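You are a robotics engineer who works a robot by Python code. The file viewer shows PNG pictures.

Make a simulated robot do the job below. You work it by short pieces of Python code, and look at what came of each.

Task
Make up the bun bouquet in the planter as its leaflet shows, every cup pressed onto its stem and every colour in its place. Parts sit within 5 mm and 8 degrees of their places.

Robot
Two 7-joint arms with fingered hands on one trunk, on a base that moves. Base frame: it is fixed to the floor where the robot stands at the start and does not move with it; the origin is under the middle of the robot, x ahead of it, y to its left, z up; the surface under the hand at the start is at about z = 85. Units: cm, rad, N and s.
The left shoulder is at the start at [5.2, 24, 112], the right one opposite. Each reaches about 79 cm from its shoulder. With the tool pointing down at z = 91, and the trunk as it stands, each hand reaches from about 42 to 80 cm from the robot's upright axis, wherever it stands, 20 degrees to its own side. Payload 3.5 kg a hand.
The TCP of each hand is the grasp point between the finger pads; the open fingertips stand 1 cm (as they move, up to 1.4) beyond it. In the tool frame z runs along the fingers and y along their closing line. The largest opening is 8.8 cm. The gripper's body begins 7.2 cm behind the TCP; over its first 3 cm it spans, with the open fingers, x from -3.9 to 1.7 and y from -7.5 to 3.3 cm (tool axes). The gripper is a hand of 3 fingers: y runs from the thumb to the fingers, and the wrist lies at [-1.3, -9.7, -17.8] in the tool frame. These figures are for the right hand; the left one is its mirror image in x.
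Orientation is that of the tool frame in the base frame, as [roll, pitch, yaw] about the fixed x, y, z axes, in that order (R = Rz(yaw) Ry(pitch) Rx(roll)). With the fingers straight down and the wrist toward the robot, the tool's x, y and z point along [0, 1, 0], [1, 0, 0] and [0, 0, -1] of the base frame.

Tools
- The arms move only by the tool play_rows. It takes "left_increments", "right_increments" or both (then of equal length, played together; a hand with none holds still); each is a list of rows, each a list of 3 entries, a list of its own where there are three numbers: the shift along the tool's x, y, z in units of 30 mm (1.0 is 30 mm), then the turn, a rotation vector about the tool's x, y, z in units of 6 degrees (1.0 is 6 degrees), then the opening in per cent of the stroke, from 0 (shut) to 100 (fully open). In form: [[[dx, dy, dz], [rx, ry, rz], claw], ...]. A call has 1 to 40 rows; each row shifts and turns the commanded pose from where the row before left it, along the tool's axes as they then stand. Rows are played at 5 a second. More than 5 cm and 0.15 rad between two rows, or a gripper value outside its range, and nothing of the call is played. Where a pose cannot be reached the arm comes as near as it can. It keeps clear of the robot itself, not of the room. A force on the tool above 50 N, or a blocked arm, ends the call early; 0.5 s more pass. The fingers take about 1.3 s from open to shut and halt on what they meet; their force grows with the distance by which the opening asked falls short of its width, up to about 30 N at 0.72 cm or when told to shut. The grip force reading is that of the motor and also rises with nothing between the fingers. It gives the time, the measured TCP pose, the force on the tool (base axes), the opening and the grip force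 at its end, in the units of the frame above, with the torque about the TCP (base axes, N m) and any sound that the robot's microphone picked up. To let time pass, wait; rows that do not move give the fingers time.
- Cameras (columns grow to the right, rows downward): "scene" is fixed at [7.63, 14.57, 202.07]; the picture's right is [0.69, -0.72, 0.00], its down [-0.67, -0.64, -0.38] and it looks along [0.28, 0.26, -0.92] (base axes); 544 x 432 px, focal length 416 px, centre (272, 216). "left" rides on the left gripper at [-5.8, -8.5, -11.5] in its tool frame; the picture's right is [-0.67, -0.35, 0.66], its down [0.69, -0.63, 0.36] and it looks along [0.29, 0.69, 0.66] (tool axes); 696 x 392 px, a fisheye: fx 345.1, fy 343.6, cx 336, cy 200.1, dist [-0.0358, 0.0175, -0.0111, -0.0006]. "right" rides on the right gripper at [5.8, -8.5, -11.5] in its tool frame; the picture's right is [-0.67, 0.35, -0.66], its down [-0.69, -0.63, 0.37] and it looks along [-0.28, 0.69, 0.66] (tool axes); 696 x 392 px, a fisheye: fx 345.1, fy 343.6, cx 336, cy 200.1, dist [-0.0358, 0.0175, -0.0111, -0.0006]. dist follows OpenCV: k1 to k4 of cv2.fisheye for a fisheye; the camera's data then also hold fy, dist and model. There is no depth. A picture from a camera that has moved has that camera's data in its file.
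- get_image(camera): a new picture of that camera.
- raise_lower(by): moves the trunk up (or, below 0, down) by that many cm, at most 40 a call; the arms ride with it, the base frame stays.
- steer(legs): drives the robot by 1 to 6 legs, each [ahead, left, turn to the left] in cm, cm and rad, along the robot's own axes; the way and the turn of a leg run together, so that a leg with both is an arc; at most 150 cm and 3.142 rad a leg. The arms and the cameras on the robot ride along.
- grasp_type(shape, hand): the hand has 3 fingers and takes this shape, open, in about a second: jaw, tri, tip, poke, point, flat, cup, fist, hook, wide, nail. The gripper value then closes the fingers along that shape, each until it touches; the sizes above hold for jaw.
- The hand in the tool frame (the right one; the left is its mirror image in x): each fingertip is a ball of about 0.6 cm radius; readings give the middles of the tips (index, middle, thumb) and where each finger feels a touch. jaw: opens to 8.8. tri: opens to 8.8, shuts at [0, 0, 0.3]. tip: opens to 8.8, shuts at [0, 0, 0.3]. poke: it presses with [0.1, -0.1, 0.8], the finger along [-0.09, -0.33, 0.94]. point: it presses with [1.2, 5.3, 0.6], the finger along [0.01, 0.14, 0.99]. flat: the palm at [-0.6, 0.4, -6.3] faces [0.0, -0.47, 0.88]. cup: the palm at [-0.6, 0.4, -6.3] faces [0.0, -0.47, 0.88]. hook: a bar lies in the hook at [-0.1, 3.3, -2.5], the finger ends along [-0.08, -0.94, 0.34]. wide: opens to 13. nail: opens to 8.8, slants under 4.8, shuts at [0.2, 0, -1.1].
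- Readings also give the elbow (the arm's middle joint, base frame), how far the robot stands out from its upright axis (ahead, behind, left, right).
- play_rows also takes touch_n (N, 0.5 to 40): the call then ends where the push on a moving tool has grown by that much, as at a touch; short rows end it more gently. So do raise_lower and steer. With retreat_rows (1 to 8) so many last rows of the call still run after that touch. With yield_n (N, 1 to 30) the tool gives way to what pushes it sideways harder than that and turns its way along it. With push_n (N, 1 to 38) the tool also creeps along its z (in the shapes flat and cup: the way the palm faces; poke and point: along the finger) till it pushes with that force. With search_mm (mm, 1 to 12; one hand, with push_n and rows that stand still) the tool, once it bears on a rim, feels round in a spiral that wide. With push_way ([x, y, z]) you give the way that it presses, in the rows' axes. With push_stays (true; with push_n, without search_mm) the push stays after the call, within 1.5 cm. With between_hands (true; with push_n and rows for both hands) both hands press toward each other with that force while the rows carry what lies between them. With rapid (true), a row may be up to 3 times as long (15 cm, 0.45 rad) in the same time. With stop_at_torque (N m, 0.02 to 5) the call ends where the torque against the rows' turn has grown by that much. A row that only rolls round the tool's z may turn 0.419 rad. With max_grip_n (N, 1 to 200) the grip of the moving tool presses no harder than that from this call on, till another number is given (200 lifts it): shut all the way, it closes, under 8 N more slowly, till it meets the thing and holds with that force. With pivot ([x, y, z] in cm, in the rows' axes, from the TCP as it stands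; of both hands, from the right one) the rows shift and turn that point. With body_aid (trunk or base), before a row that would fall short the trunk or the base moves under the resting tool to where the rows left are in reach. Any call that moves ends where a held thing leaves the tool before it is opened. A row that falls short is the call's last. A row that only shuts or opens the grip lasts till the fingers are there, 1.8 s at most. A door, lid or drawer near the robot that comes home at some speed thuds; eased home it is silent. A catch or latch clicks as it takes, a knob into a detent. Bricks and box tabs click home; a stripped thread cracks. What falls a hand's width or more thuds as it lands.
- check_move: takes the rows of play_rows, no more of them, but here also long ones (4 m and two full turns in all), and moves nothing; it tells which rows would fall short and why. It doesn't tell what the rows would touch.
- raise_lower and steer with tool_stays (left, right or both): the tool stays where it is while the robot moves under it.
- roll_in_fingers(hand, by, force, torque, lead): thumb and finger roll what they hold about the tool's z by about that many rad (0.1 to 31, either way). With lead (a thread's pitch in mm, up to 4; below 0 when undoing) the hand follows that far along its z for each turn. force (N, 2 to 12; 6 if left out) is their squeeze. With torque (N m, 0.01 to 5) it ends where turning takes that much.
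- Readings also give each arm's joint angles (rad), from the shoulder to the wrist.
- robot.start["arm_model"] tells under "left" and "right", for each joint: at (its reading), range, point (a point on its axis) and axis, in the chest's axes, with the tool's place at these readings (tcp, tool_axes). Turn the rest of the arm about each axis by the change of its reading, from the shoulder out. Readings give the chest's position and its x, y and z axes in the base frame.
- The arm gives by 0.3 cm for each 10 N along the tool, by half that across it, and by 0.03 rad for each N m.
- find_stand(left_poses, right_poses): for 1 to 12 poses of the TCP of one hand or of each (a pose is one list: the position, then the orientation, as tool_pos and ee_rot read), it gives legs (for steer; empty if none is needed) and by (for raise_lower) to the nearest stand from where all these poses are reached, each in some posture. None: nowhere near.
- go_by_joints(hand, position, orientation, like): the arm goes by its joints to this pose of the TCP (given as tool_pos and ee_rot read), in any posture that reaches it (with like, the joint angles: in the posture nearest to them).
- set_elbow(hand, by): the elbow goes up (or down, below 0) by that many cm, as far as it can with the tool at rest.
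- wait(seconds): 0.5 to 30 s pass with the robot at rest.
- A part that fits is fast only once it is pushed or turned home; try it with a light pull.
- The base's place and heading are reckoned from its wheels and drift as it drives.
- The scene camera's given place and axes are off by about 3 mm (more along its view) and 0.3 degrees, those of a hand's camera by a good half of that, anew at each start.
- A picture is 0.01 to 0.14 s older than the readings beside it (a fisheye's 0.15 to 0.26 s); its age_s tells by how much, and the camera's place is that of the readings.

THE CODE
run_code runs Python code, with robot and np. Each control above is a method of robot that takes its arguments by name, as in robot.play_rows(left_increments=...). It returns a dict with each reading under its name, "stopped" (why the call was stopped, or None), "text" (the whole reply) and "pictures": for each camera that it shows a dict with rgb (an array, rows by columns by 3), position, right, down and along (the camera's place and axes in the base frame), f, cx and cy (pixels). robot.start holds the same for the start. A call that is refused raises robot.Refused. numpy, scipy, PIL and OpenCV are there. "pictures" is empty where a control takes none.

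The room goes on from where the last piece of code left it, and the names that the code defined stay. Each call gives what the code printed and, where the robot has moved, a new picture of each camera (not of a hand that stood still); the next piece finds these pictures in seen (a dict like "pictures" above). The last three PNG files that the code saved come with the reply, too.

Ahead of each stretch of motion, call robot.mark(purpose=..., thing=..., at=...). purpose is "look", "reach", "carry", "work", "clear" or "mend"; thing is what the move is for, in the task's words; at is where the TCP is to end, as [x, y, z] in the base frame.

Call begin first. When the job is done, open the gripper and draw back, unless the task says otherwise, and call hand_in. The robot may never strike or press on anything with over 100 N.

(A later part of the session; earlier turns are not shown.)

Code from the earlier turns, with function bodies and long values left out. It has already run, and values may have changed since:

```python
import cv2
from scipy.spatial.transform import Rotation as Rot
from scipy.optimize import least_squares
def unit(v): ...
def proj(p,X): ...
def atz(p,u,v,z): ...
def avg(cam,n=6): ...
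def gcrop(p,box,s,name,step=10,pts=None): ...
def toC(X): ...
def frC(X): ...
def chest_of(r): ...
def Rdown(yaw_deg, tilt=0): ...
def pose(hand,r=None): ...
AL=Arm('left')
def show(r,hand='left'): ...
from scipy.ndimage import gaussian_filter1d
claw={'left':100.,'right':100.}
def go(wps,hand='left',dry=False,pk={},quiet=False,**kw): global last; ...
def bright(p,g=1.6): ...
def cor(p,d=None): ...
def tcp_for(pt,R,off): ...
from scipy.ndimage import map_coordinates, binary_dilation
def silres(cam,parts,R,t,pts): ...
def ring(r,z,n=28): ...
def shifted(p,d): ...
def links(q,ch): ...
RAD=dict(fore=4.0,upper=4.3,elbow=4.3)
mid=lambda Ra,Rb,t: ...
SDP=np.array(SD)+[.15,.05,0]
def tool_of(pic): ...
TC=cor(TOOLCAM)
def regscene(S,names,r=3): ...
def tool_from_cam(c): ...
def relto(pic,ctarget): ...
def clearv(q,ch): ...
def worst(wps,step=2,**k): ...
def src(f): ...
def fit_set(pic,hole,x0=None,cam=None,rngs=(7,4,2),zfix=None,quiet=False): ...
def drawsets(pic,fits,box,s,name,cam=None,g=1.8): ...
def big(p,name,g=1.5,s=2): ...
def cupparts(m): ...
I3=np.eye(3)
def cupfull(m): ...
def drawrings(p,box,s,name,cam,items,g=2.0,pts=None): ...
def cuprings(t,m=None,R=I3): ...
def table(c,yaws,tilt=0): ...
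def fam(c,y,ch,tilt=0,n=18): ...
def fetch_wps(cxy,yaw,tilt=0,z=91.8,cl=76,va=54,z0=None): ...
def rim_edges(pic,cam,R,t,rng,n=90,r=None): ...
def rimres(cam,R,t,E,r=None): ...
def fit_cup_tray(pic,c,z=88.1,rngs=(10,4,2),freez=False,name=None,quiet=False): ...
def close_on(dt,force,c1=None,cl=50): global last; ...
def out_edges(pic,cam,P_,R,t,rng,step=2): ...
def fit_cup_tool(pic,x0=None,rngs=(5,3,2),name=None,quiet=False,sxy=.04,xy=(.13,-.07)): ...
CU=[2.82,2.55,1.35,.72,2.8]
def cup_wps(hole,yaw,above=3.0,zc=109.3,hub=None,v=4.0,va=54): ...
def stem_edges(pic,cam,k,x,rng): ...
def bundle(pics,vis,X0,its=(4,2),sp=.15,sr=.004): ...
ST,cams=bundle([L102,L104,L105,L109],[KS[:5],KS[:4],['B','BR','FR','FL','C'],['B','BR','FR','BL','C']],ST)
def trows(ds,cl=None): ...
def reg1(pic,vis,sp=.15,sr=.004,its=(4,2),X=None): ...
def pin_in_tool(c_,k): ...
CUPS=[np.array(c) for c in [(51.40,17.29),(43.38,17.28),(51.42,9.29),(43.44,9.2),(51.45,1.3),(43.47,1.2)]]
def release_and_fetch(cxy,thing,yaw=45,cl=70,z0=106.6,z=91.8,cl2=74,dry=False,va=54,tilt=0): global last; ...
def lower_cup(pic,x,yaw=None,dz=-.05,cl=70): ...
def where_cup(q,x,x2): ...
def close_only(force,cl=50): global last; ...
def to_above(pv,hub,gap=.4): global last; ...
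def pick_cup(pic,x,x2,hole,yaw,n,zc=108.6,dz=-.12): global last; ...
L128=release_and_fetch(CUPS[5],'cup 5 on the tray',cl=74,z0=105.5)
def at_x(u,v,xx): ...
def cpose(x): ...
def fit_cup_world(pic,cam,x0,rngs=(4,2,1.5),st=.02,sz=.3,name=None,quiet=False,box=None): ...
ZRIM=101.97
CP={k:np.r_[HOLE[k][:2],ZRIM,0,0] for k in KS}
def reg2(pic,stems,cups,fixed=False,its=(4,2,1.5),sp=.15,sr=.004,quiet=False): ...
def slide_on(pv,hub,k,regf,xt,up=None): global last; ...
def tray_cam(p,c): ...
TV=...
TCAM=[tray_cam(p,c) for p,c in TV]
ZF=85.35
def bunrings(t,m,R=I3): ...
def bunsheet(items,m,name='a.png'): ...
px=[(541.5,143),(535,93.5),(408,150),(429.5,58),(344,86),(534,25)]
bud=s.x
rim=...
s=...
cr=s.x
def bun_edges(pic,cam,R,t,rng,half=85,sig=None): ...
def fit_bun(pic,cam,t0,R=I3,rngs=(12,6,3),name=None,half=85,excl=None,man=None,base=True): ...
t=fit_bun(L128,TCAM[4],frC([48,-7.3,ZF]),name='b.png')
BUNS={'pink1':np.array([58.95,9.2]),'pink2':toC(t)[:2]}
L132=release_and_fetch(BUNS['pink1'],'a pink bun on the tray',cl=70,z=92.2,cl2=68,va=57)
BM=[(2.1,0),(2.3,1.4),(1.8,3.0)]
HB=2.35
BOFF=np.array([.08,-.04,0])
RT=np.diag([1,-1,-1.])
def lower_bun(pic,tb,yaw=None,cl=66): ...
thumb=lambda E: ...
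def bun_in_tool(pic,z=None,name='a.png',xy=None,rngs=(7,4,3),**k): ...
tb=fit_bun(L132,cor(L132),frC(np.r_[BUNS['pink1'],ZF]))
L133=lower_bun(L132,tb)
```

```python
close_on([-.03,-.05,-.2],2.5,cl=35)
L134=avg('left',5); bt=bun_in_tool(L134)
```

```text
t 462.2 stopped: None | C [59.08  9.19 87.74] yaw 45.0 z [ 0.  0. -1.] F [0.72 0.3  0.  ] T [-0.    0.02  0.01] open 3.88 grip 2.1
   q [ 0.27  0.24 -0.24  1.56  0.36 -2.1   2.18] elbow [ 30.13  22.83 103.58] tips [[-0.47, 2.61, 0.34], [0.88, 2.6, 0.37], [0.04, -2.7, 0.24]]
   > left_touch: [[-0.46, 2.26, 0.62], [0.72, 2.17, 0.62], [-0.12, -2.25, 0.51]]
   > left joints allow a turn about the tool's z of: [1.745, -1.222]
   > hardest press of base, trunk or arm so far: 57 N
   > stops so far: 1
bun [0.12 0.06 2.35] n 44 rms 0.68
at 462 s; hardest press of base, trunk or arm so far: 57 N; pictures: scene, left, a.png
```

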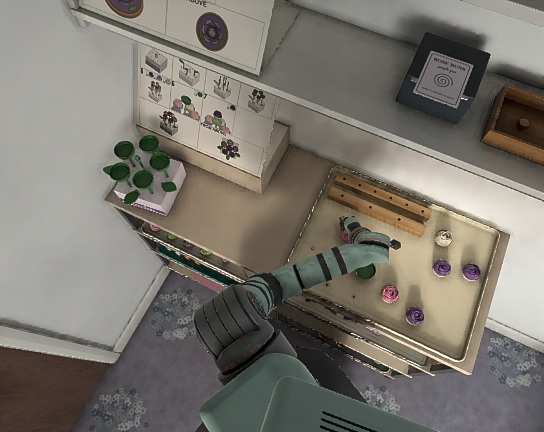

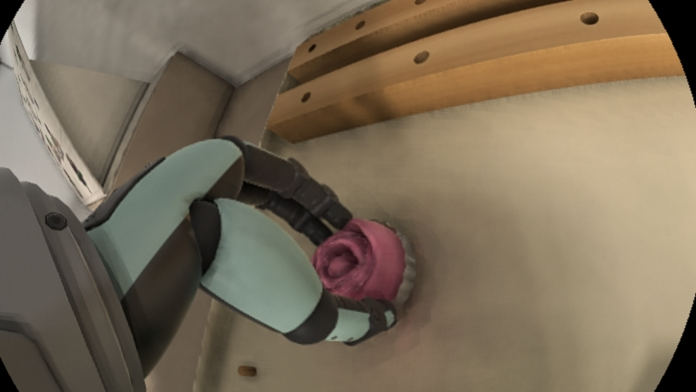

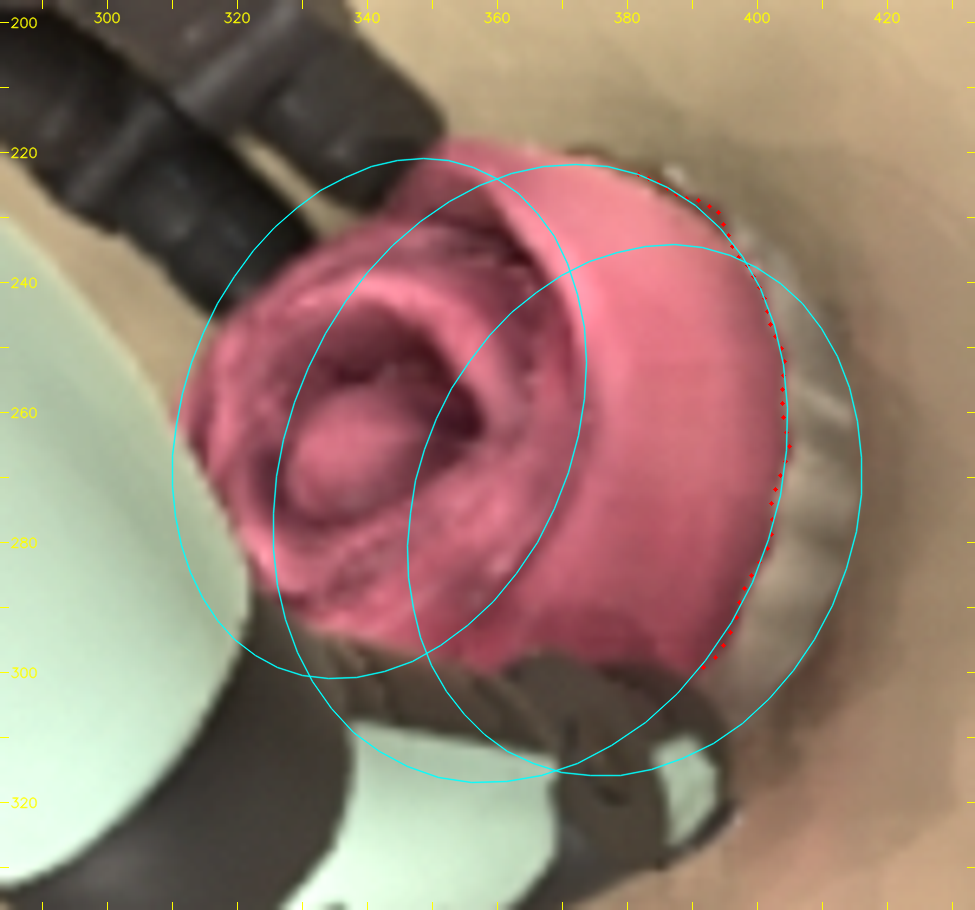

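```python
robot.mark(purpose='mend',thing='the grip on the pink bun',at=[float(v) for v in frC([59.08,9.19,87.3])])
rows=[[[0,0,0],[0,0,0],56],[[0,0,.45/3],[0,0,0],56],[[0,0,0],[0,0,0],56],[[0,0,0],[0,0,0],35]]
last=robot.play_rows(left_increments=rows,max_grip_n=2.5); claw['left']=35; show(last)
L135=avg('left',5); bt=bun_in_tool(L135)
```

```text
t 464.5 stopped: None | C [59.16  9.09 87.23] yaw 45.0 z [ 0.  0. -1.] F [0.37 0.83 0.3 ] T [ 0.01 -0.    0.03] open 4.4 grip 2.2
   q [ 0.27  0.25 -0.25  1.54  0.36 -2.08  2.18] elbow [ 30.13  22.83 103.58] tips [[-0.53, 2.82, 0.3], [0.88, 2.81, 0.23], [-0.02, -2.85, 0.21]]
   > left_touch: [[-0.47, 2.33, 0.31], [0.67, 2.28, 0.31], [-0.01, -2.43, 0.3]]
   > left joints allow a turn about the tool's z of: [1.745, -1.222]
   > hardest press of base, trunk or arm so far: 57 N
   > stops so far: 1
bun [ 0.14 -0.01  1.87] n 44 rms 0.81
at 465 s; hardest press of base, trunk or arm so far: 57 N; pictures: scene, left, a.png
```

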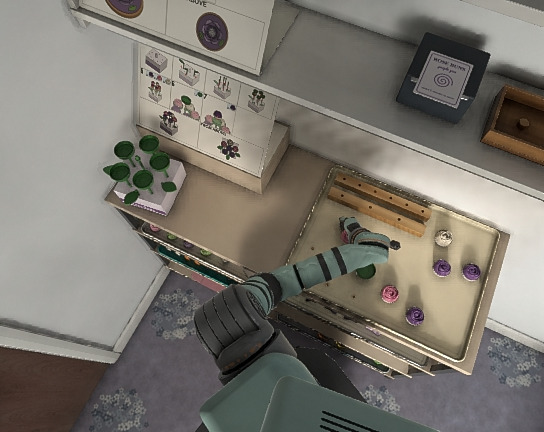

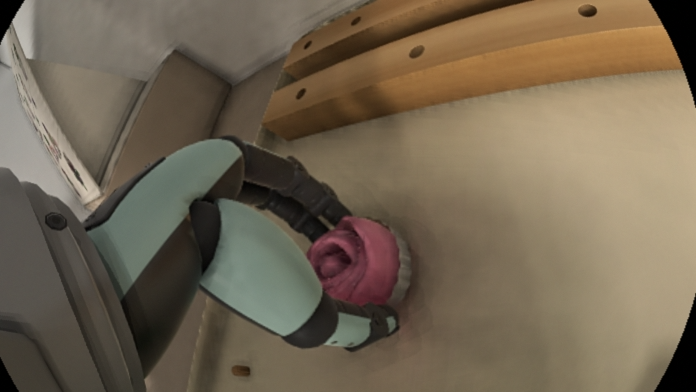

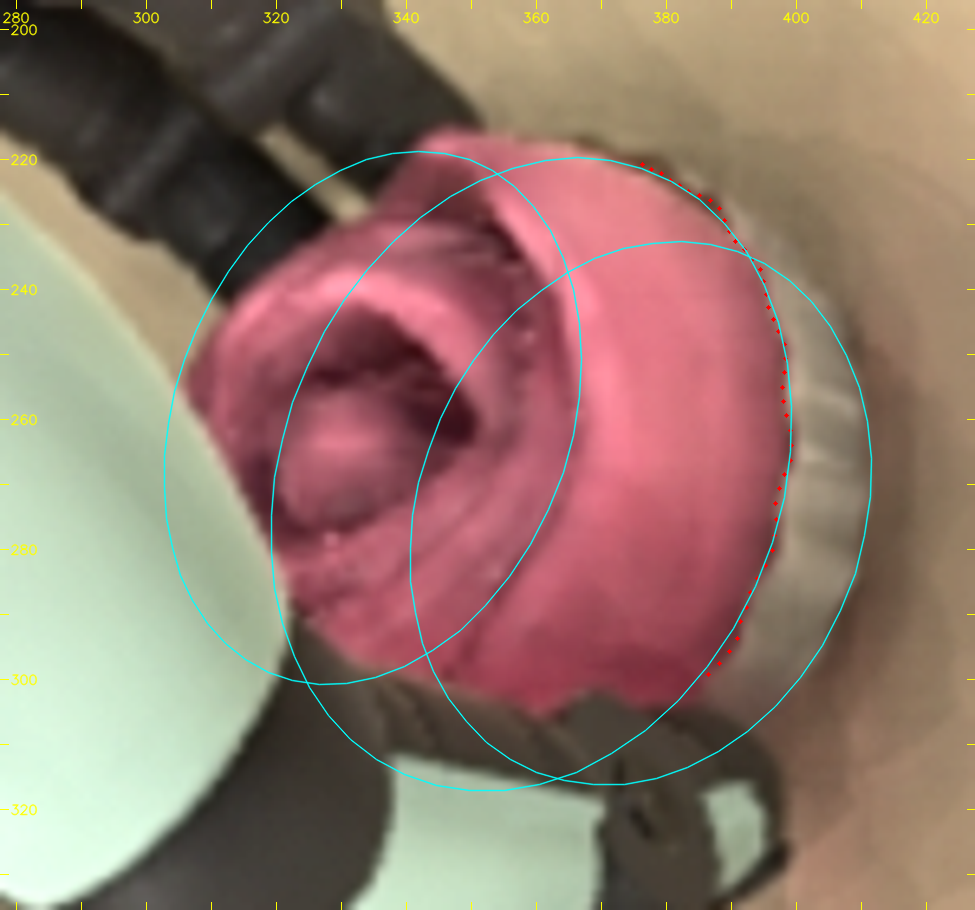

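```python
HB=1.92
def bun_wps(hole,yaw,bt,above=2.4,zc=108.,v=3.8,va=54):
    p,R=pose('left'); c=toC(p); Ri=Rdown(yaw); cab=tcp_for(CP[hole][:3]+[0,0,above],Ri,bt); zc=max(zc,cab[2]+.8)
    m1=[(va+c[0])/2 if c[0]>va else va,max(33,c[1]+18),103]
    return [(c+[0,0,2.0],R,None,1.2),(c+[0,2.5,6.5],R,None,2.6),(m1,mid(R,Ri,.5),None,v),([(cab[0]+51)/2,55,zc+.3],mid(R,Ri,.9),None,v),(np.r_[cab[:2]+[0,-1.2],zc],Ri,None,2.8),(cab,Ri,None,1.5)]
CP['BL']=np.r_[49.46,75.53,ZRIM,0,0]
wp=bun_wps('BL',58,bt); worst(wp,blend=1.5)
robot.mark(purpose='carry',thing='a pink bun to the back-left cup',at=[float(v) for v in frC(np.r_[CP['BL'][:2],102.9])])
go(wp,pk=dict(blend=1.5))
L136=avg('left',6); bt2=bun_in_tool(L136,z=bt[2],xy=bt[:2]); big(L136,'b.png',1.8)
```

```text
worst-case clearance 4.9 fore-shelf at [58.99 12.82 94.08]
t 469.9 stopped: stopped in row 25 (left hand): the held thing left the tool; the commanded pose is now the measured one | C [ 49.67  71.22 107.85] yaw 57.5 z [-0. -0. -1.] F [ 0.8  -0.46  0.2 ] T [-0.02 -0.02 -0.02] open 3.49 grip 2.8
   q [-0.35  0.89  1.18  1.37  0.98 -1.72  0.93] elbow [ 21.78  47.94 115.31] tips [[-0.45, 2.33, 0.32], [0.86, 2.31, 0.32], [0.04, -2.33, 0.19]]
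   > left joints allow a turn about the tool's z of: [1.396, -1.571]
   > hardest press of base, trunk or arm so far: 57 N
   > stops so far: 1
   > stopped in row 25 (left hand): the held thing left the tool; the commanded pose is now the measured one
few edges
bun [ 0.14 -0.01  1.87] n 0
at 470 s; hardest press of base, trunk or arm so far: 57 N; pictures: scene, left, a.png, b.png
```

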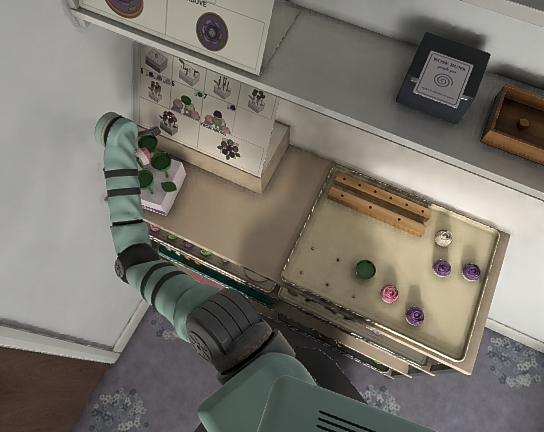

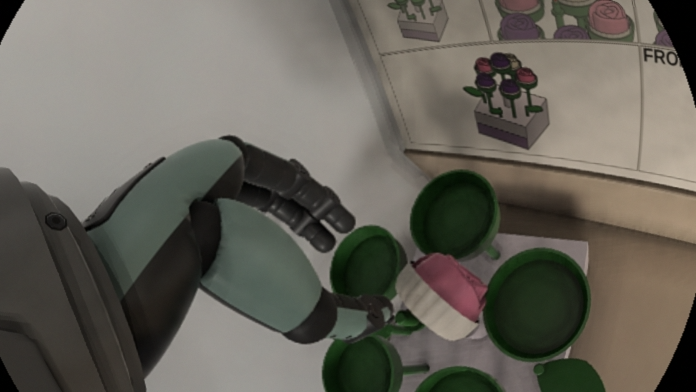

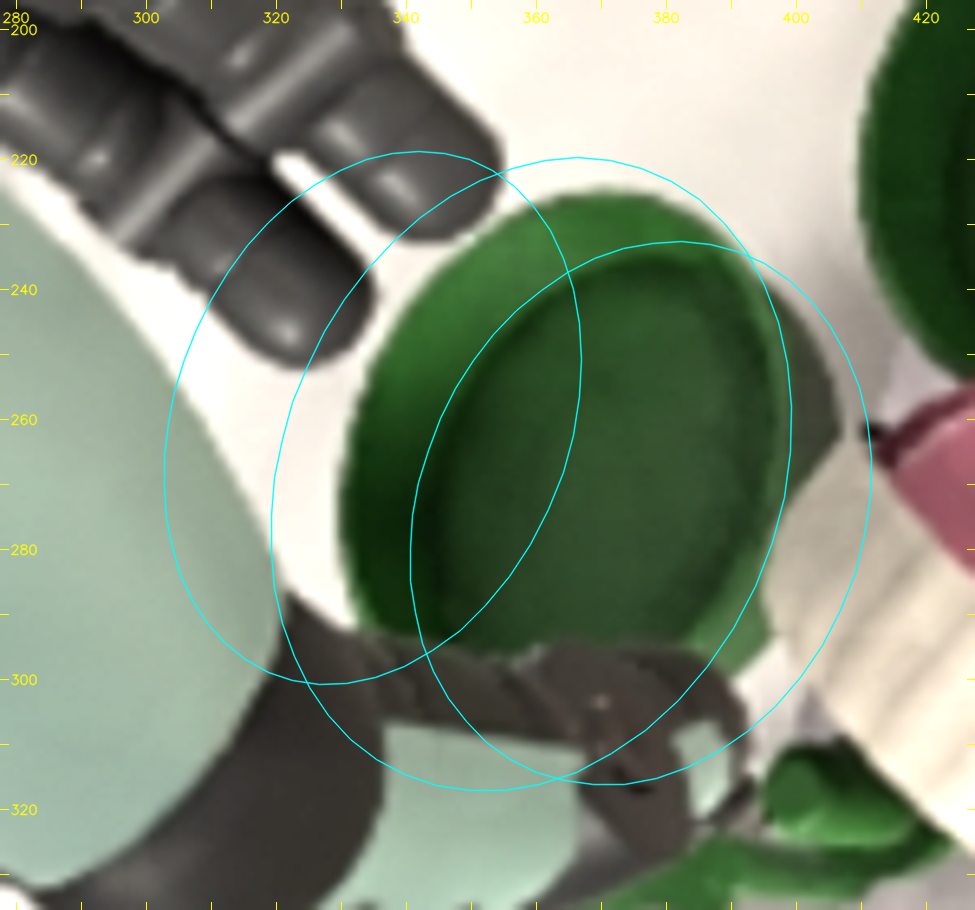

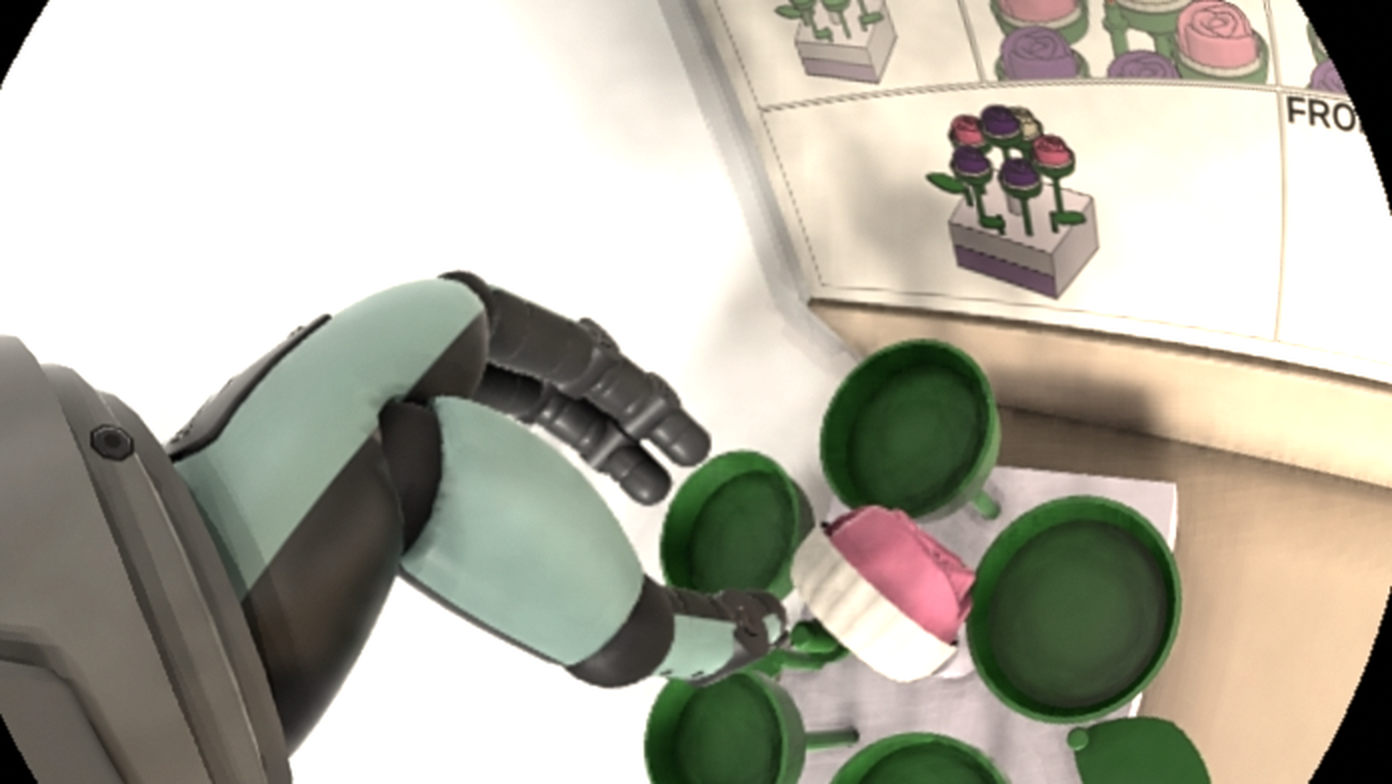

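```python
L136=avg('left',10); S23=avg('scene',10)
gcrop(bright(L136,1.6),(370,220,520,370),7,'a.png'); gcrop(bright(S23,1.3),(115,120,190,200),12,'b.png')
c_,o=reg2(L136,[],['B','BR','FR','BL','FL'])
```

```text
reg n {} [92, 161, 46, 71, 36] rms 0.36 shift [ 0.04 -0.07 -0.08] {'B': (array([0.35, 0.31]), array([1.7 , 1.07])), 'BR': (array([ 0.09, -0.26]), array([ 0.4 , -1.92])), 'FR': (array([-0.21, -0.  ]), array([1.7 , 0.14])), 'BL': (array([0.21, 0.32]), array([0.81, 0.86])), 'FL': (array([-0.14,  0.31]), array([-0.5 ,  0.79]))}
at 470 s; hardest press of base, trunk or arm so far: 57 N; pictures: a.png, b.png
```

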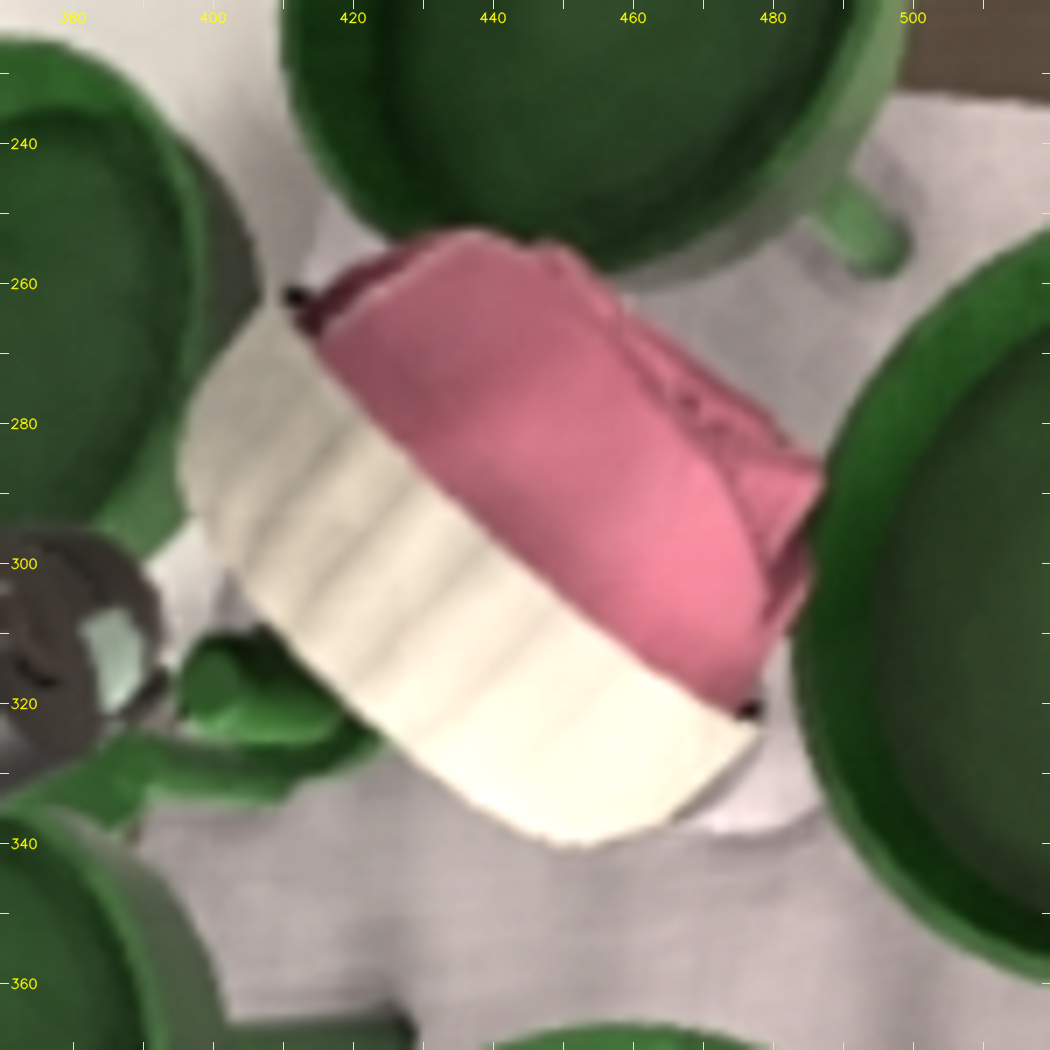

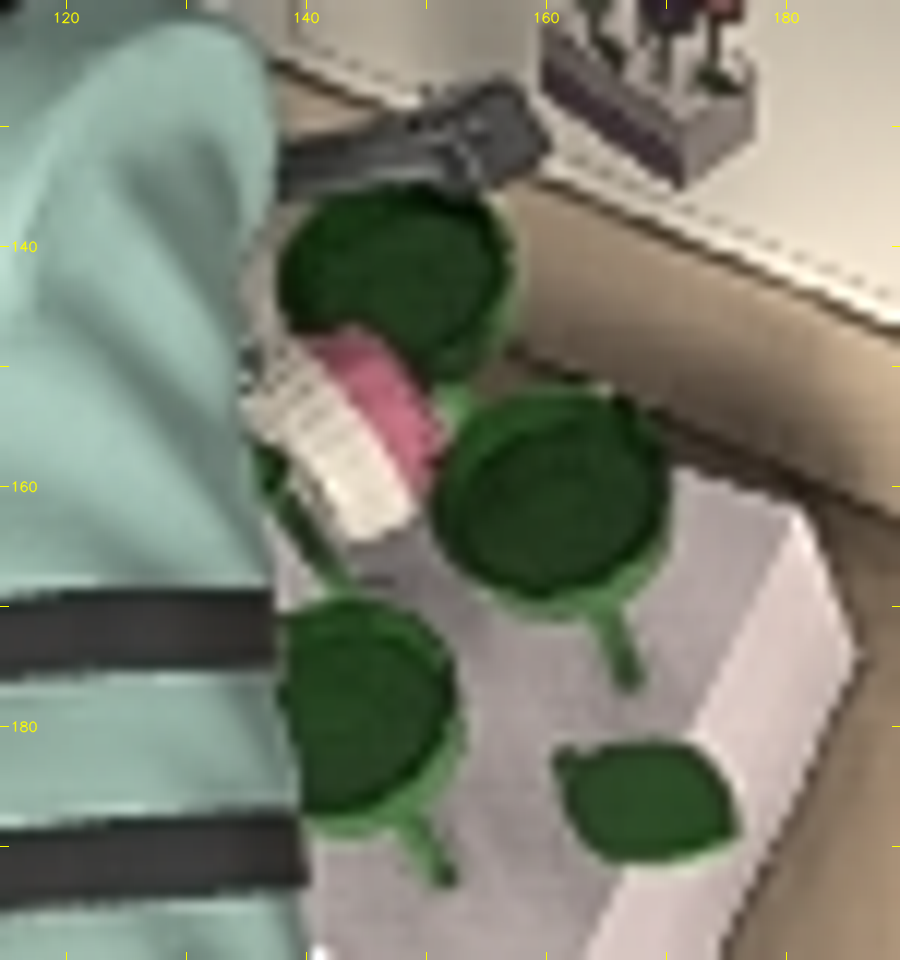

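```python
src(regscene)
cW=c_; CP.update(o)
rimE=np.array([(415,268.3),(422,277),(430,285.7),(438,293),(445,299.3),(453,305.7),(460,311.7),(467,317),(474,321.3)])
outE=np.array([(409,263),(400.5,273),(395.2,286),(397.5,294.5),(403,303),(412,313.3),(425,326),(438,335),(452,340),(465,337),(476,327.5),(477.5,324)])
def bpose(x):
    ax=frC([np.cos(x[4])*np.cos(x[3]),np.cos(x[4])*np.sin(x[3]),np.sin(x[4])]); xx=unit(np.cross([0,0,1.],ax)); return np.stack([xx,np.cross(ax,xx),ax],1),frC(x[:3])
CASE=lambda rb,rt,h:[np.vstack([ring(rb,0,64),ring(rt,h,64)])]
def nearest(cam,X,E):
    Q=proj(cam,X); a=Q[:-1]; e=Q[1:]-a; w=E[:,None]-a[None]; t=np.clip((w*e).sum(2)/(e*e).sum(1),0,1); return np.linalg.norm(w-t[...,None]*e,axis=2).min(1)
def near_arc(cam,R,t,r,h):
    v=R.T@(np.array(cam['position'])-t); an=np.arctan2(v[1],v[0])+np.linspace(-1.4,1.4,60); return t+np.c_[r*np.cos(an),r*np.sin(an),np.full(60,h)]@R.T
def fb(x): 
    R,t=bpose(x); return np.r_[silres(cW,CASE(*x[5:8]),R,t,outE)/.5,nearest(cW,near_arc(cW,R,t,x[6],x[7]),rimE)/.5,(x[5]-2.15)/.1,(x[6]-2.47)/.03,(x[7]-1.42)/.1]
s=least_squares(fb,[48.8,69.3,102.5,-.4,-.1,2.15,2.47,1.42]); xb_=s.x; print(xb_[:3],np.degrees(xb_[3:5]),xb_[5:],np.std(s.fun))
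R,t=bpose(xb_); print('axis',toC(R[:,2]),'case rim centre',toC(t+R[:,2]*1.42),'top',toC(t+R[:,2]*3.1))
rr=bunrings(t,[(xb_[5],0),(xb_[6],xb_[7]),(1.8,3.0)],R)
drawrings(L136,(370,220,520,370),7,'a.png',cW,rr,1.6,np.vstack([rimE,outE]))
cS=shifted(S23,SDP) if np.size(SDP)==3 else None
drawrings(S23,(115,120,190,200),12,'b.png',cS,rr+[cuprings(cpose(CP[k])[1],R=cpose(CP[k])[0])[0] for k in ('B','BR','FR')],1.3)
for k in ('B','BR','BL'): print(k,CP[k][:3])
xf,_=fit_set(L136,'C',x0=ST['C'],cam=cW,zfix=104.53); print(toC(atz(cW,399.5,317.5,104.53)))
```

```text
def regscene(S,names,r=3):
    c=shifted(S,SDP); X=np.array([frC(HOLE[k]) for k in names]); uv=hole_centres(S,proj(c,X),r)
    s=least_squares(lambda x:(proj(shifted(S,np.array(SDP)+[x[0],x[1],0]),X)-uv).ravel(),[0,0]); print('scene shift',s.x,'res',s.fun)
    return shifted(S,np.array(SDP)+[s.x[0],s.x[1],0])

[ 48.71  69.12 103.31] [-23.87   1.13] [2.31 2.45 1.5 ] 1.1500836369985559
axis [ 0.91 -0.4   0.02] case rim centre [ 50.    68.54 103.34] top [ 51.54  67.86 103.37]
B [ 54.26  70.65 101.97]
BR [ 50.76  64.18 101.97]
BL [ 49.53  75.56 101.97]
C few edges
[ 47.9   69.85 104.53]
at 470 s; hardest press of base, trunk or arm so far: 57 N; pictures: a.png, b.png
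```

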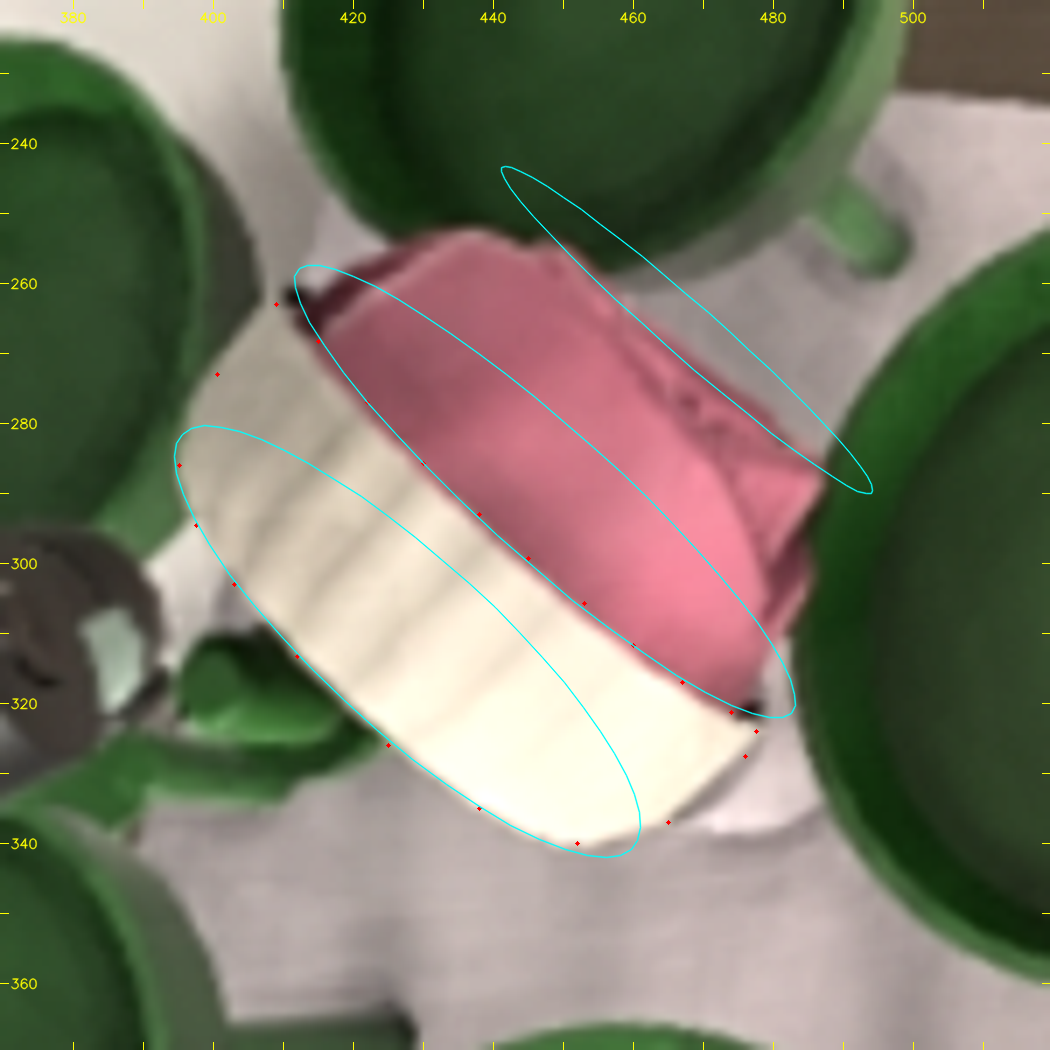

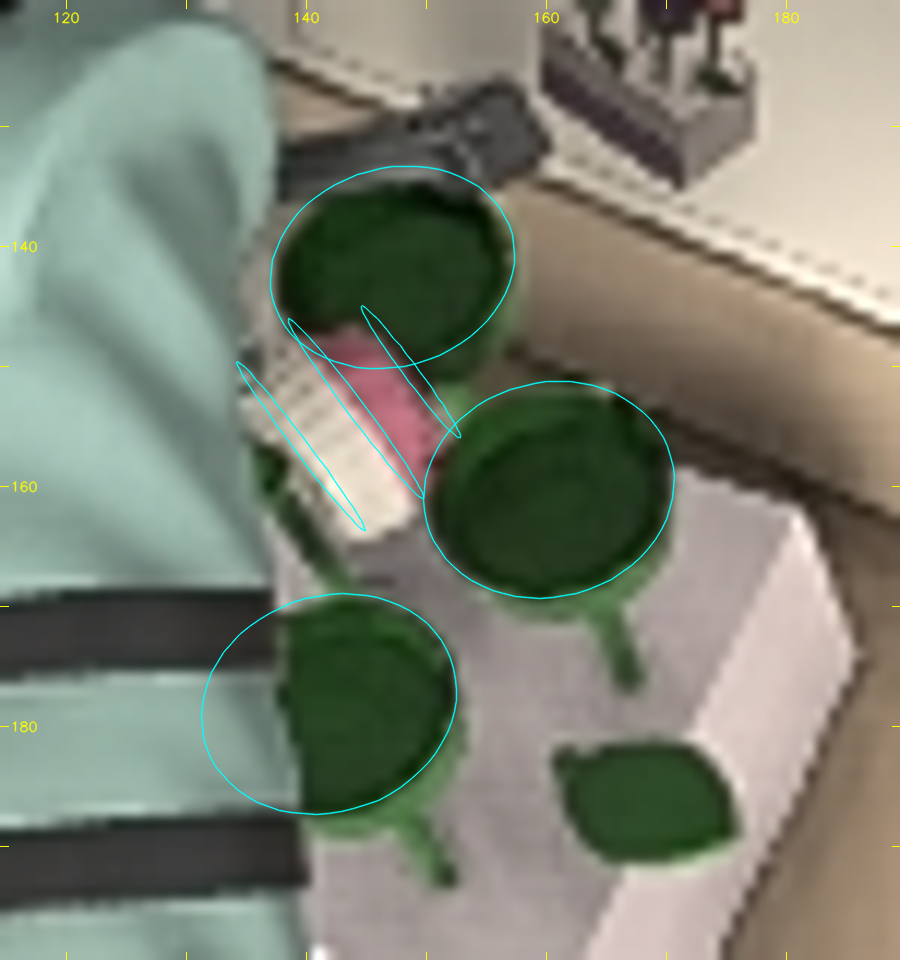

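```python
top=np.array([(520.3,200),(524,221),(531,233.5),(540,242),(555,248.7),(570,250),(590,243),(602.5,232),(610,217),(613,200),(609,178),(600,163),(575,150.8)])
for h in (1.3,1.5):
    s=least_squares(lambda y:silres(TCAM[4],[ring(y[2],h,90)],I3,frC([y[0],y[1],ZF]),top),[48.2,-7.4,2.45]); print(h,s.x,np.std(s.fun))
RC_=2.5
def CASE2(m): return [np.vstack([ring(m[0]-.22,0,64),ring(m[0]-.07,.1,64),ring(m[0],.3,64),ring(m[1],m[2],64)])]
cS=shifted(S23,SDP)
# register the scene camera on the two cups
E_={k:out_edges(S23,cS,cupparts(CU)[0],*cpose(CP[k]),1.5,1) for k in ('B','BR','FR')}
s=least_squares(lambda d:np.concatenate([silres(shifted(S23,np.array(SDP)+[d[0],d[1],0]),cupparts(CU),*cpose(CP[k]),e) for k,e in E_.items() if len(e)]),[0,0],loss='soft_l1',f_scale=.3); print('scene shift',s.x,[len(e) for e in E_.values()])
cS=shifted(S23,np.array(SDP)+[s.x[0],s.x[1],0])
sOut=np.array([(135.2,153),(138,148.2),(143.5,164.3),(146,164.2),(148.7,162.5)]); sRim=np.array([(140.5,149.3),(143.5,153.2),(146,157),(148.5,161)])
def fb(x,ws=1):
    R,t=bpose(x); return np.r_[silres(cW,CASE2(x[5:8]),R,t,outE)/.5,nearest(cW,near_arc(cW,R,t,x[6]-.04,x[7]),rimE)/.5,(x[5]-2.25)/.1,(x[6]-RC_)/.03,(x[7]-1.45)/.1,
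      ws*silres(cS,CASE2(x[5:8]),R,t,sOut)/.4,ws*nearest(cS,near_arc(cS,R,t,x[6],x[7]),sRim)/.4]
for ws in (0,1):
    s=least_squares(fb,[48.8,69.3,102.9,-.4,0,2.25,2.47,1.45],args=(ws,)); xb_=s.x; print(xb_[:3],np.degrees(xb_[3:5]),xb_[5:],np.std(s.fun))
R,t=bpose(xb_); print('axis',toC(R[:,2]),'case rim centre',toC(t+R[:,2]*1.45))
rr=bunrings(t,[(xb_[5]-.22,0),(xb_[5],.3),(xb_[6],xb_[7]),(1.6,2.9)],R)
drawrings(L136,(370,220,520,370),7,'a.png',cW,rr,1.6,np.vstack([rimE,outE]))
drawrings(S23,(115,120,190,200),12,'b.png',cS,rr+[cuprings(cpose(CP[k])[1],R=cpose(CP[k])[0])[0] for k in ('B','BR','FR')],1.3,np.vstack([sOut,sRim]))
for k in ('B','BR'):
    Rk,tk=cpose(CP[k]); X=(tk+ring(2.84,0,180)@Rk.T-t)@R; rad=np.hypot(X[:,0],X[:,1]); print(k,[(round(h,1),round(rad[np.abs(X[:,2]-h)<.1].min(),2)) for h in np.arange(1.4,3.6,.3) if (np.abs(X[:,2]-h)<.1).any()])
print('collar in bun frame',(frC([47.97,69.8,103.15])-t)@R)
```

```text
1.3 [48.22 -7.41  2.57] 0.7276015217562556
1.5 [48.14 -7.43  2.54] 0.727601521993034
scene shift [0.05 0.03] [36, 56, 29]
[ 48.56  69.32 103.04] [-23.1   -0.84] [2.39 2.48 1.56] 0.7604170077665516
[ 48.55  69.44 102.79] [-23.34  -0.5 ] [2.44 2.5  1.58] 0.9620181739660236
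axis [ 0.92 -0.4  -0.01] case rim centre [ 49.88  68.86 102.77]
B [(np.float64(2.0), np.float64(2.52)), (np.float64(2.3), np.float64(2.01)), (np.float64(2.6), np.float64(1.64)), (np.float64(2.9), np.float64(1.39)), (np.float64(3.2), np.float64(1.19)), (np.float64(3.5), np.float64(1.08))]
BR [(np.float64(1.4), np.float64(2.96)), (np.float64(1.7), np.float64(2.46)), (np.float64(2.0), np.float64(2.09)), (np.float64(2.3), np.float64(1.84)), (np.float64(2.6), np.float64(1.69)), (np.float64(2.9), np.float64(1.52)), (np.float64(3.2), np.float64(1.43)), (np.float64(3.5), np.float64(1.36))]
collar in bun frame [ 0.1   0.36 -0.68]
at 470 s; hardest press of base, trunk or arm so far: 57 N; pictures: a.png, b.png
```

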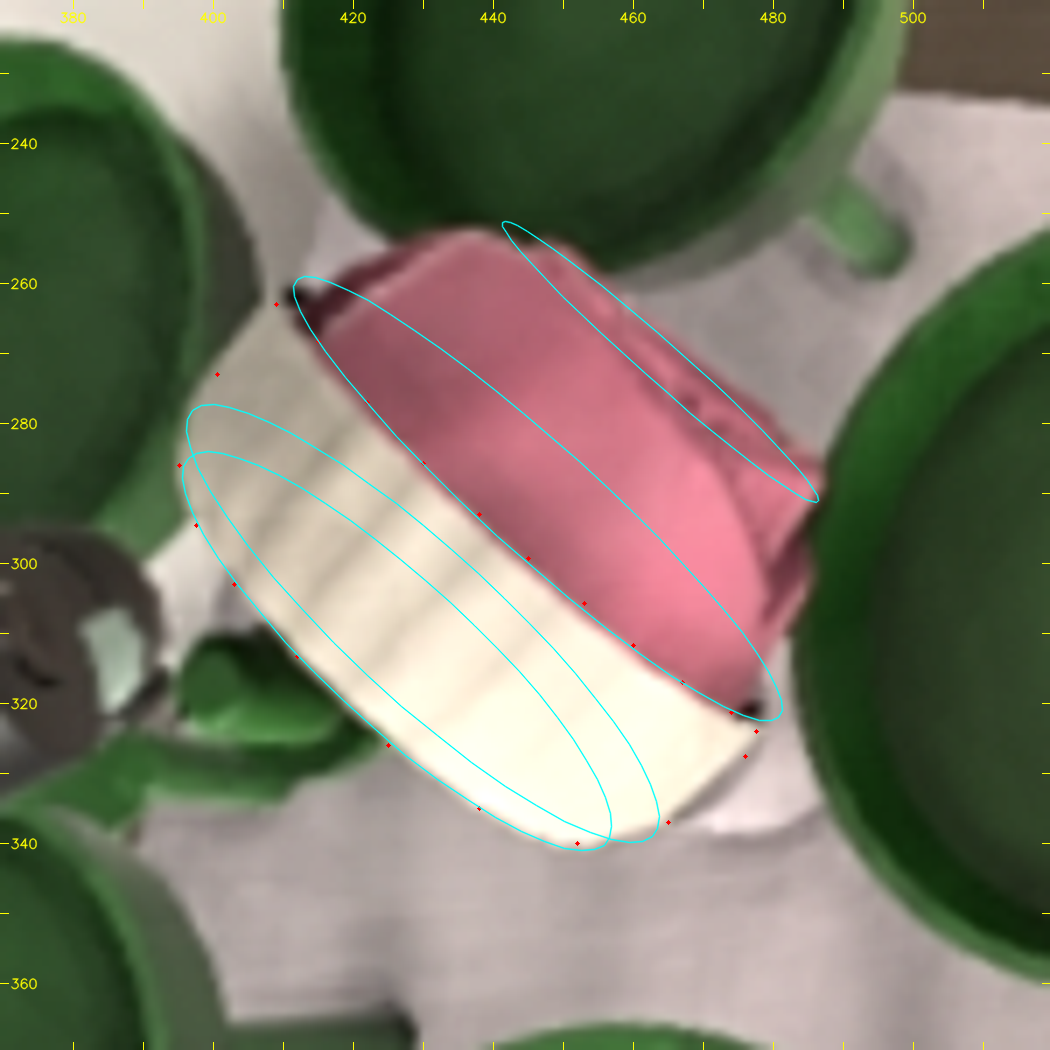

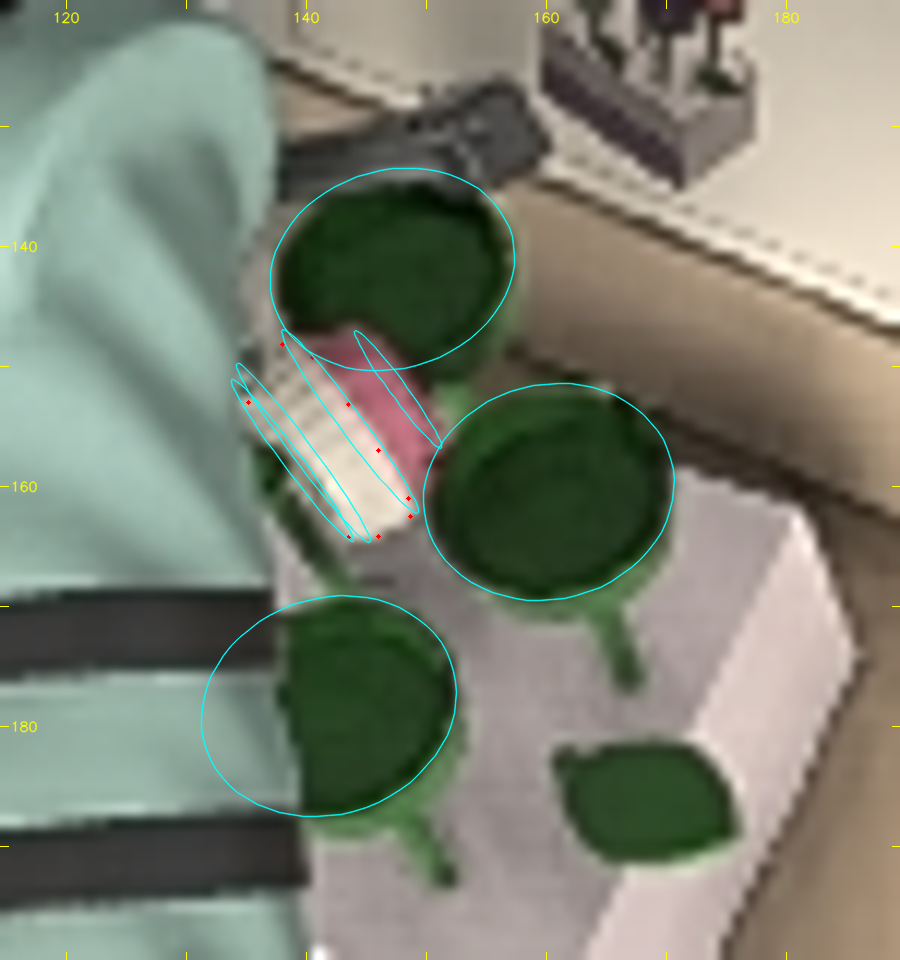

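```python
Rlean=lambda yaw,th:Rdown(yaw)@Rot.from_rotvec([0,np.radians(th),0]).as_matrix()
ch=chest_of(last)
def tab2(c,R):
    s=AL.sols(frC(c),R,ch,36)
    if s is None: return '--'
    q,e,m=s; q0=np.array(last['left_joint angles']); low=[(mm,clearv(qq,ch)[0],ee) for qq,ee,mm in zip(q,e,m) if mm>0 and abs(qq[2])<2 and toC(ee)[2]<122]
    if not low: return 'x'
    b=max(low,key=lambda o:o[0]); return '%.2f/%.0f'%b[:2]
for ph in (0,20,30,40): print('grasp',ph,tab2([49.3,69.1,103.1],Rlean(66.7,ph)), 'cam',toC(frC([49.3,69.1,103.1])+Rlean(66.7,ph)@TC['position']))
for c in [(57,10,86.8),(50,36,86.5),(53,45,86.5)]:
    for th in (-45,-60): print(c,th,' '.join('%d:%s'%(y,tab2(c,Rlean(y,th))) for y in range(-45,106,15)))
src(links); print(RAD)
```

```text
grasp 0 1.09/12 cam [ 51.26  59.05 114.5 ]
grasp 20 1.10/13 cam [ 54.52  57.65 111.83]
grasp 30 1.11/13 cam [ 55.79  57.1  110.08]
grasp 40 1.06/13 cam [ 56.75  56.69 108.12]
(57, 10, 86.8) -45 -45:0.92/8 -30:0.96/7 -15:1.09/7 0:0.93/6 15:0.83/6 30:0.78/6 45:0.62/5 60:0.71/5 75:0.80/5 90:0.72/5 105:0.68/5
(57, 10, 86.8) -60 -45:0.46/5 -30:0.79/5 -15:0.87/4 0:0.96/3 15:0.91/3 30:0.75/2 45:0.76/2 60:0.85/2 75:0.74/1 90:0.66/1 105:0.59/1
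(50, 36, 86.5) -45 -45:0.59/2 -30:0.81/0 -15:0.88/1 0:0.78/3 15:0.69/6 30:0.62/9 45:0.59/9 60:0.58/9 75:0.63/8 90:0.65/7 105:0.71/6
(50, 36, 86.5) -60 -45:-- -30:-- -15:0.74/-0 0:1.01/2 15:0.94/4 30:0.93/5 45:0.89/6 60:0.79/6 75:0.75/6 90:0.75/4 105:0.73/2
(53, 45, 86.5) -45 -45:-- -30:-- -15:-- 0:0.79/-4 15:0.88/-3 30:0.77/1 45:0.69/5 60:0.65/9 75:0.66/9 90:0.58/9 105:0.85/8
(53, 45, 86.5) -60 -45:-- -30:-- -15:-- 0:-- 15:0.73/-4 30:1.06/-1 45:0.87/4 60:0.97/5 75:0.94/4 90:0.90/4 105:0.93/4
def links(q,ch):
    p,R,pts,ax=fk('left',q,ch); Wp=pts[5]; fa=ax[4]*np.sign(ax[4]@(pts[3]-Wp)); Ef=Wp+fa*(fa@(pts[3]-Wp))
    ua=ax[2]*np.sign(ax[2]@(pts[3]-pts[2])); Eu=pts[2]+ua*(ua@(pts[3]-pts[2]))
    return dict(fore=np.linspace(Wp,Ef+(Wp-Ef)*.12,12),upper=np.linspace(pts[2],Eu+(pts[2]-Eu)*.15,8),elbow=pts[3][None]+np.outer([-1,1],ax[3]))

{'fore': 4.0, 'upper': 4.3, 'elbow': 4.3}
at 470 s; hardest press of base, trunk or arm so far: 57 N; pictures: none, as the robot has not moved
```

```python
Rb_,tb_=bpose(xb_); ctr=toC(tb_+Rb_[:,2]*.8)+[0,0,.05]; Rg=Rlean(np.degrees(xb_[3])+90,25); GO=np.array([.1,-.03,.27])
def relreg(cam,c): return np.array(c)+toC(pose('left')[0]-tool_from_cam(cam)[0])
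cg=relreg(cW,tcp_for(ctr,Rg,GO)); hv=cg-toC(Rg[:,2])*4.2; print(cg,hv)
p,R=pose('left'); c=toC(p); claw['left']=40
robot.mark(purpose='mend',thing='the fallen pink bun',at=[float(v) for v in frC(cg)])
wp=[((c+hv)/2+[0,0,.5],mid(R,Rg,.5),70,1.),(hv,Rg,70,1.)]; worst(wp)
go(wp,pk=dict(blend=1.),max_grip_n=200)
L137=avg('left',8); big(L137,'a.png',1.8)
c2,o=reg2(L137,[],['B','BR','FR','BL'],fixed=True)
drawrings(L137,(310,200,480,360),6,'b.png',c2,rr,1.6)
```

```text
[ 49.53  69.04 103.04] [ 51.16  68.34 106.85]
worst-case clearance 5.1 fore-shelf at [ 51.16  68.34 106.85]
t 471.8 stopped: None | C [ 51.16  68.08 106.79] yaw 66.7 z [-0.39  0.17 -0.91] F [ 0.48 -0.47  0.6 ] T [ 0.02 -0.02  0.01] open 6.1 grip 0.0
   q [-0.16  0.96  0.84  1.31  0.74 -2.08  1.24] elbow [ 27.46  46.65 115.97] tips [[-0.5, 3.56, 0.33], [0.87, 3.69, 0.36], [0.04, -3.8, 0.32]]
   > left joints allow a turn about the tool's z of: [1.571, -1.222]
   > hardest press of base, trunk or arm so far: 57 N
   > stops so far: 1
reg n {} [98, 126, 43, 52] rms 0.43 shift [-0.01  0.25 -0.08] {'B': (array([0.35, 0.31]), array([1.72, 1.15])), 'BR': (array([ 0.08, -0.25]), array([ 0.48, -2.  ])), 'FR': (array([-0.2 , -0.01]), array([1.66, 0.17])), 'BL': (array([0.21, 0.32]), array([0.8 , 0.82]))}
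at 472 s; hardest press of base, trunk or arm so far: 57 N; pictures: scene, left, a.png, b.png
```

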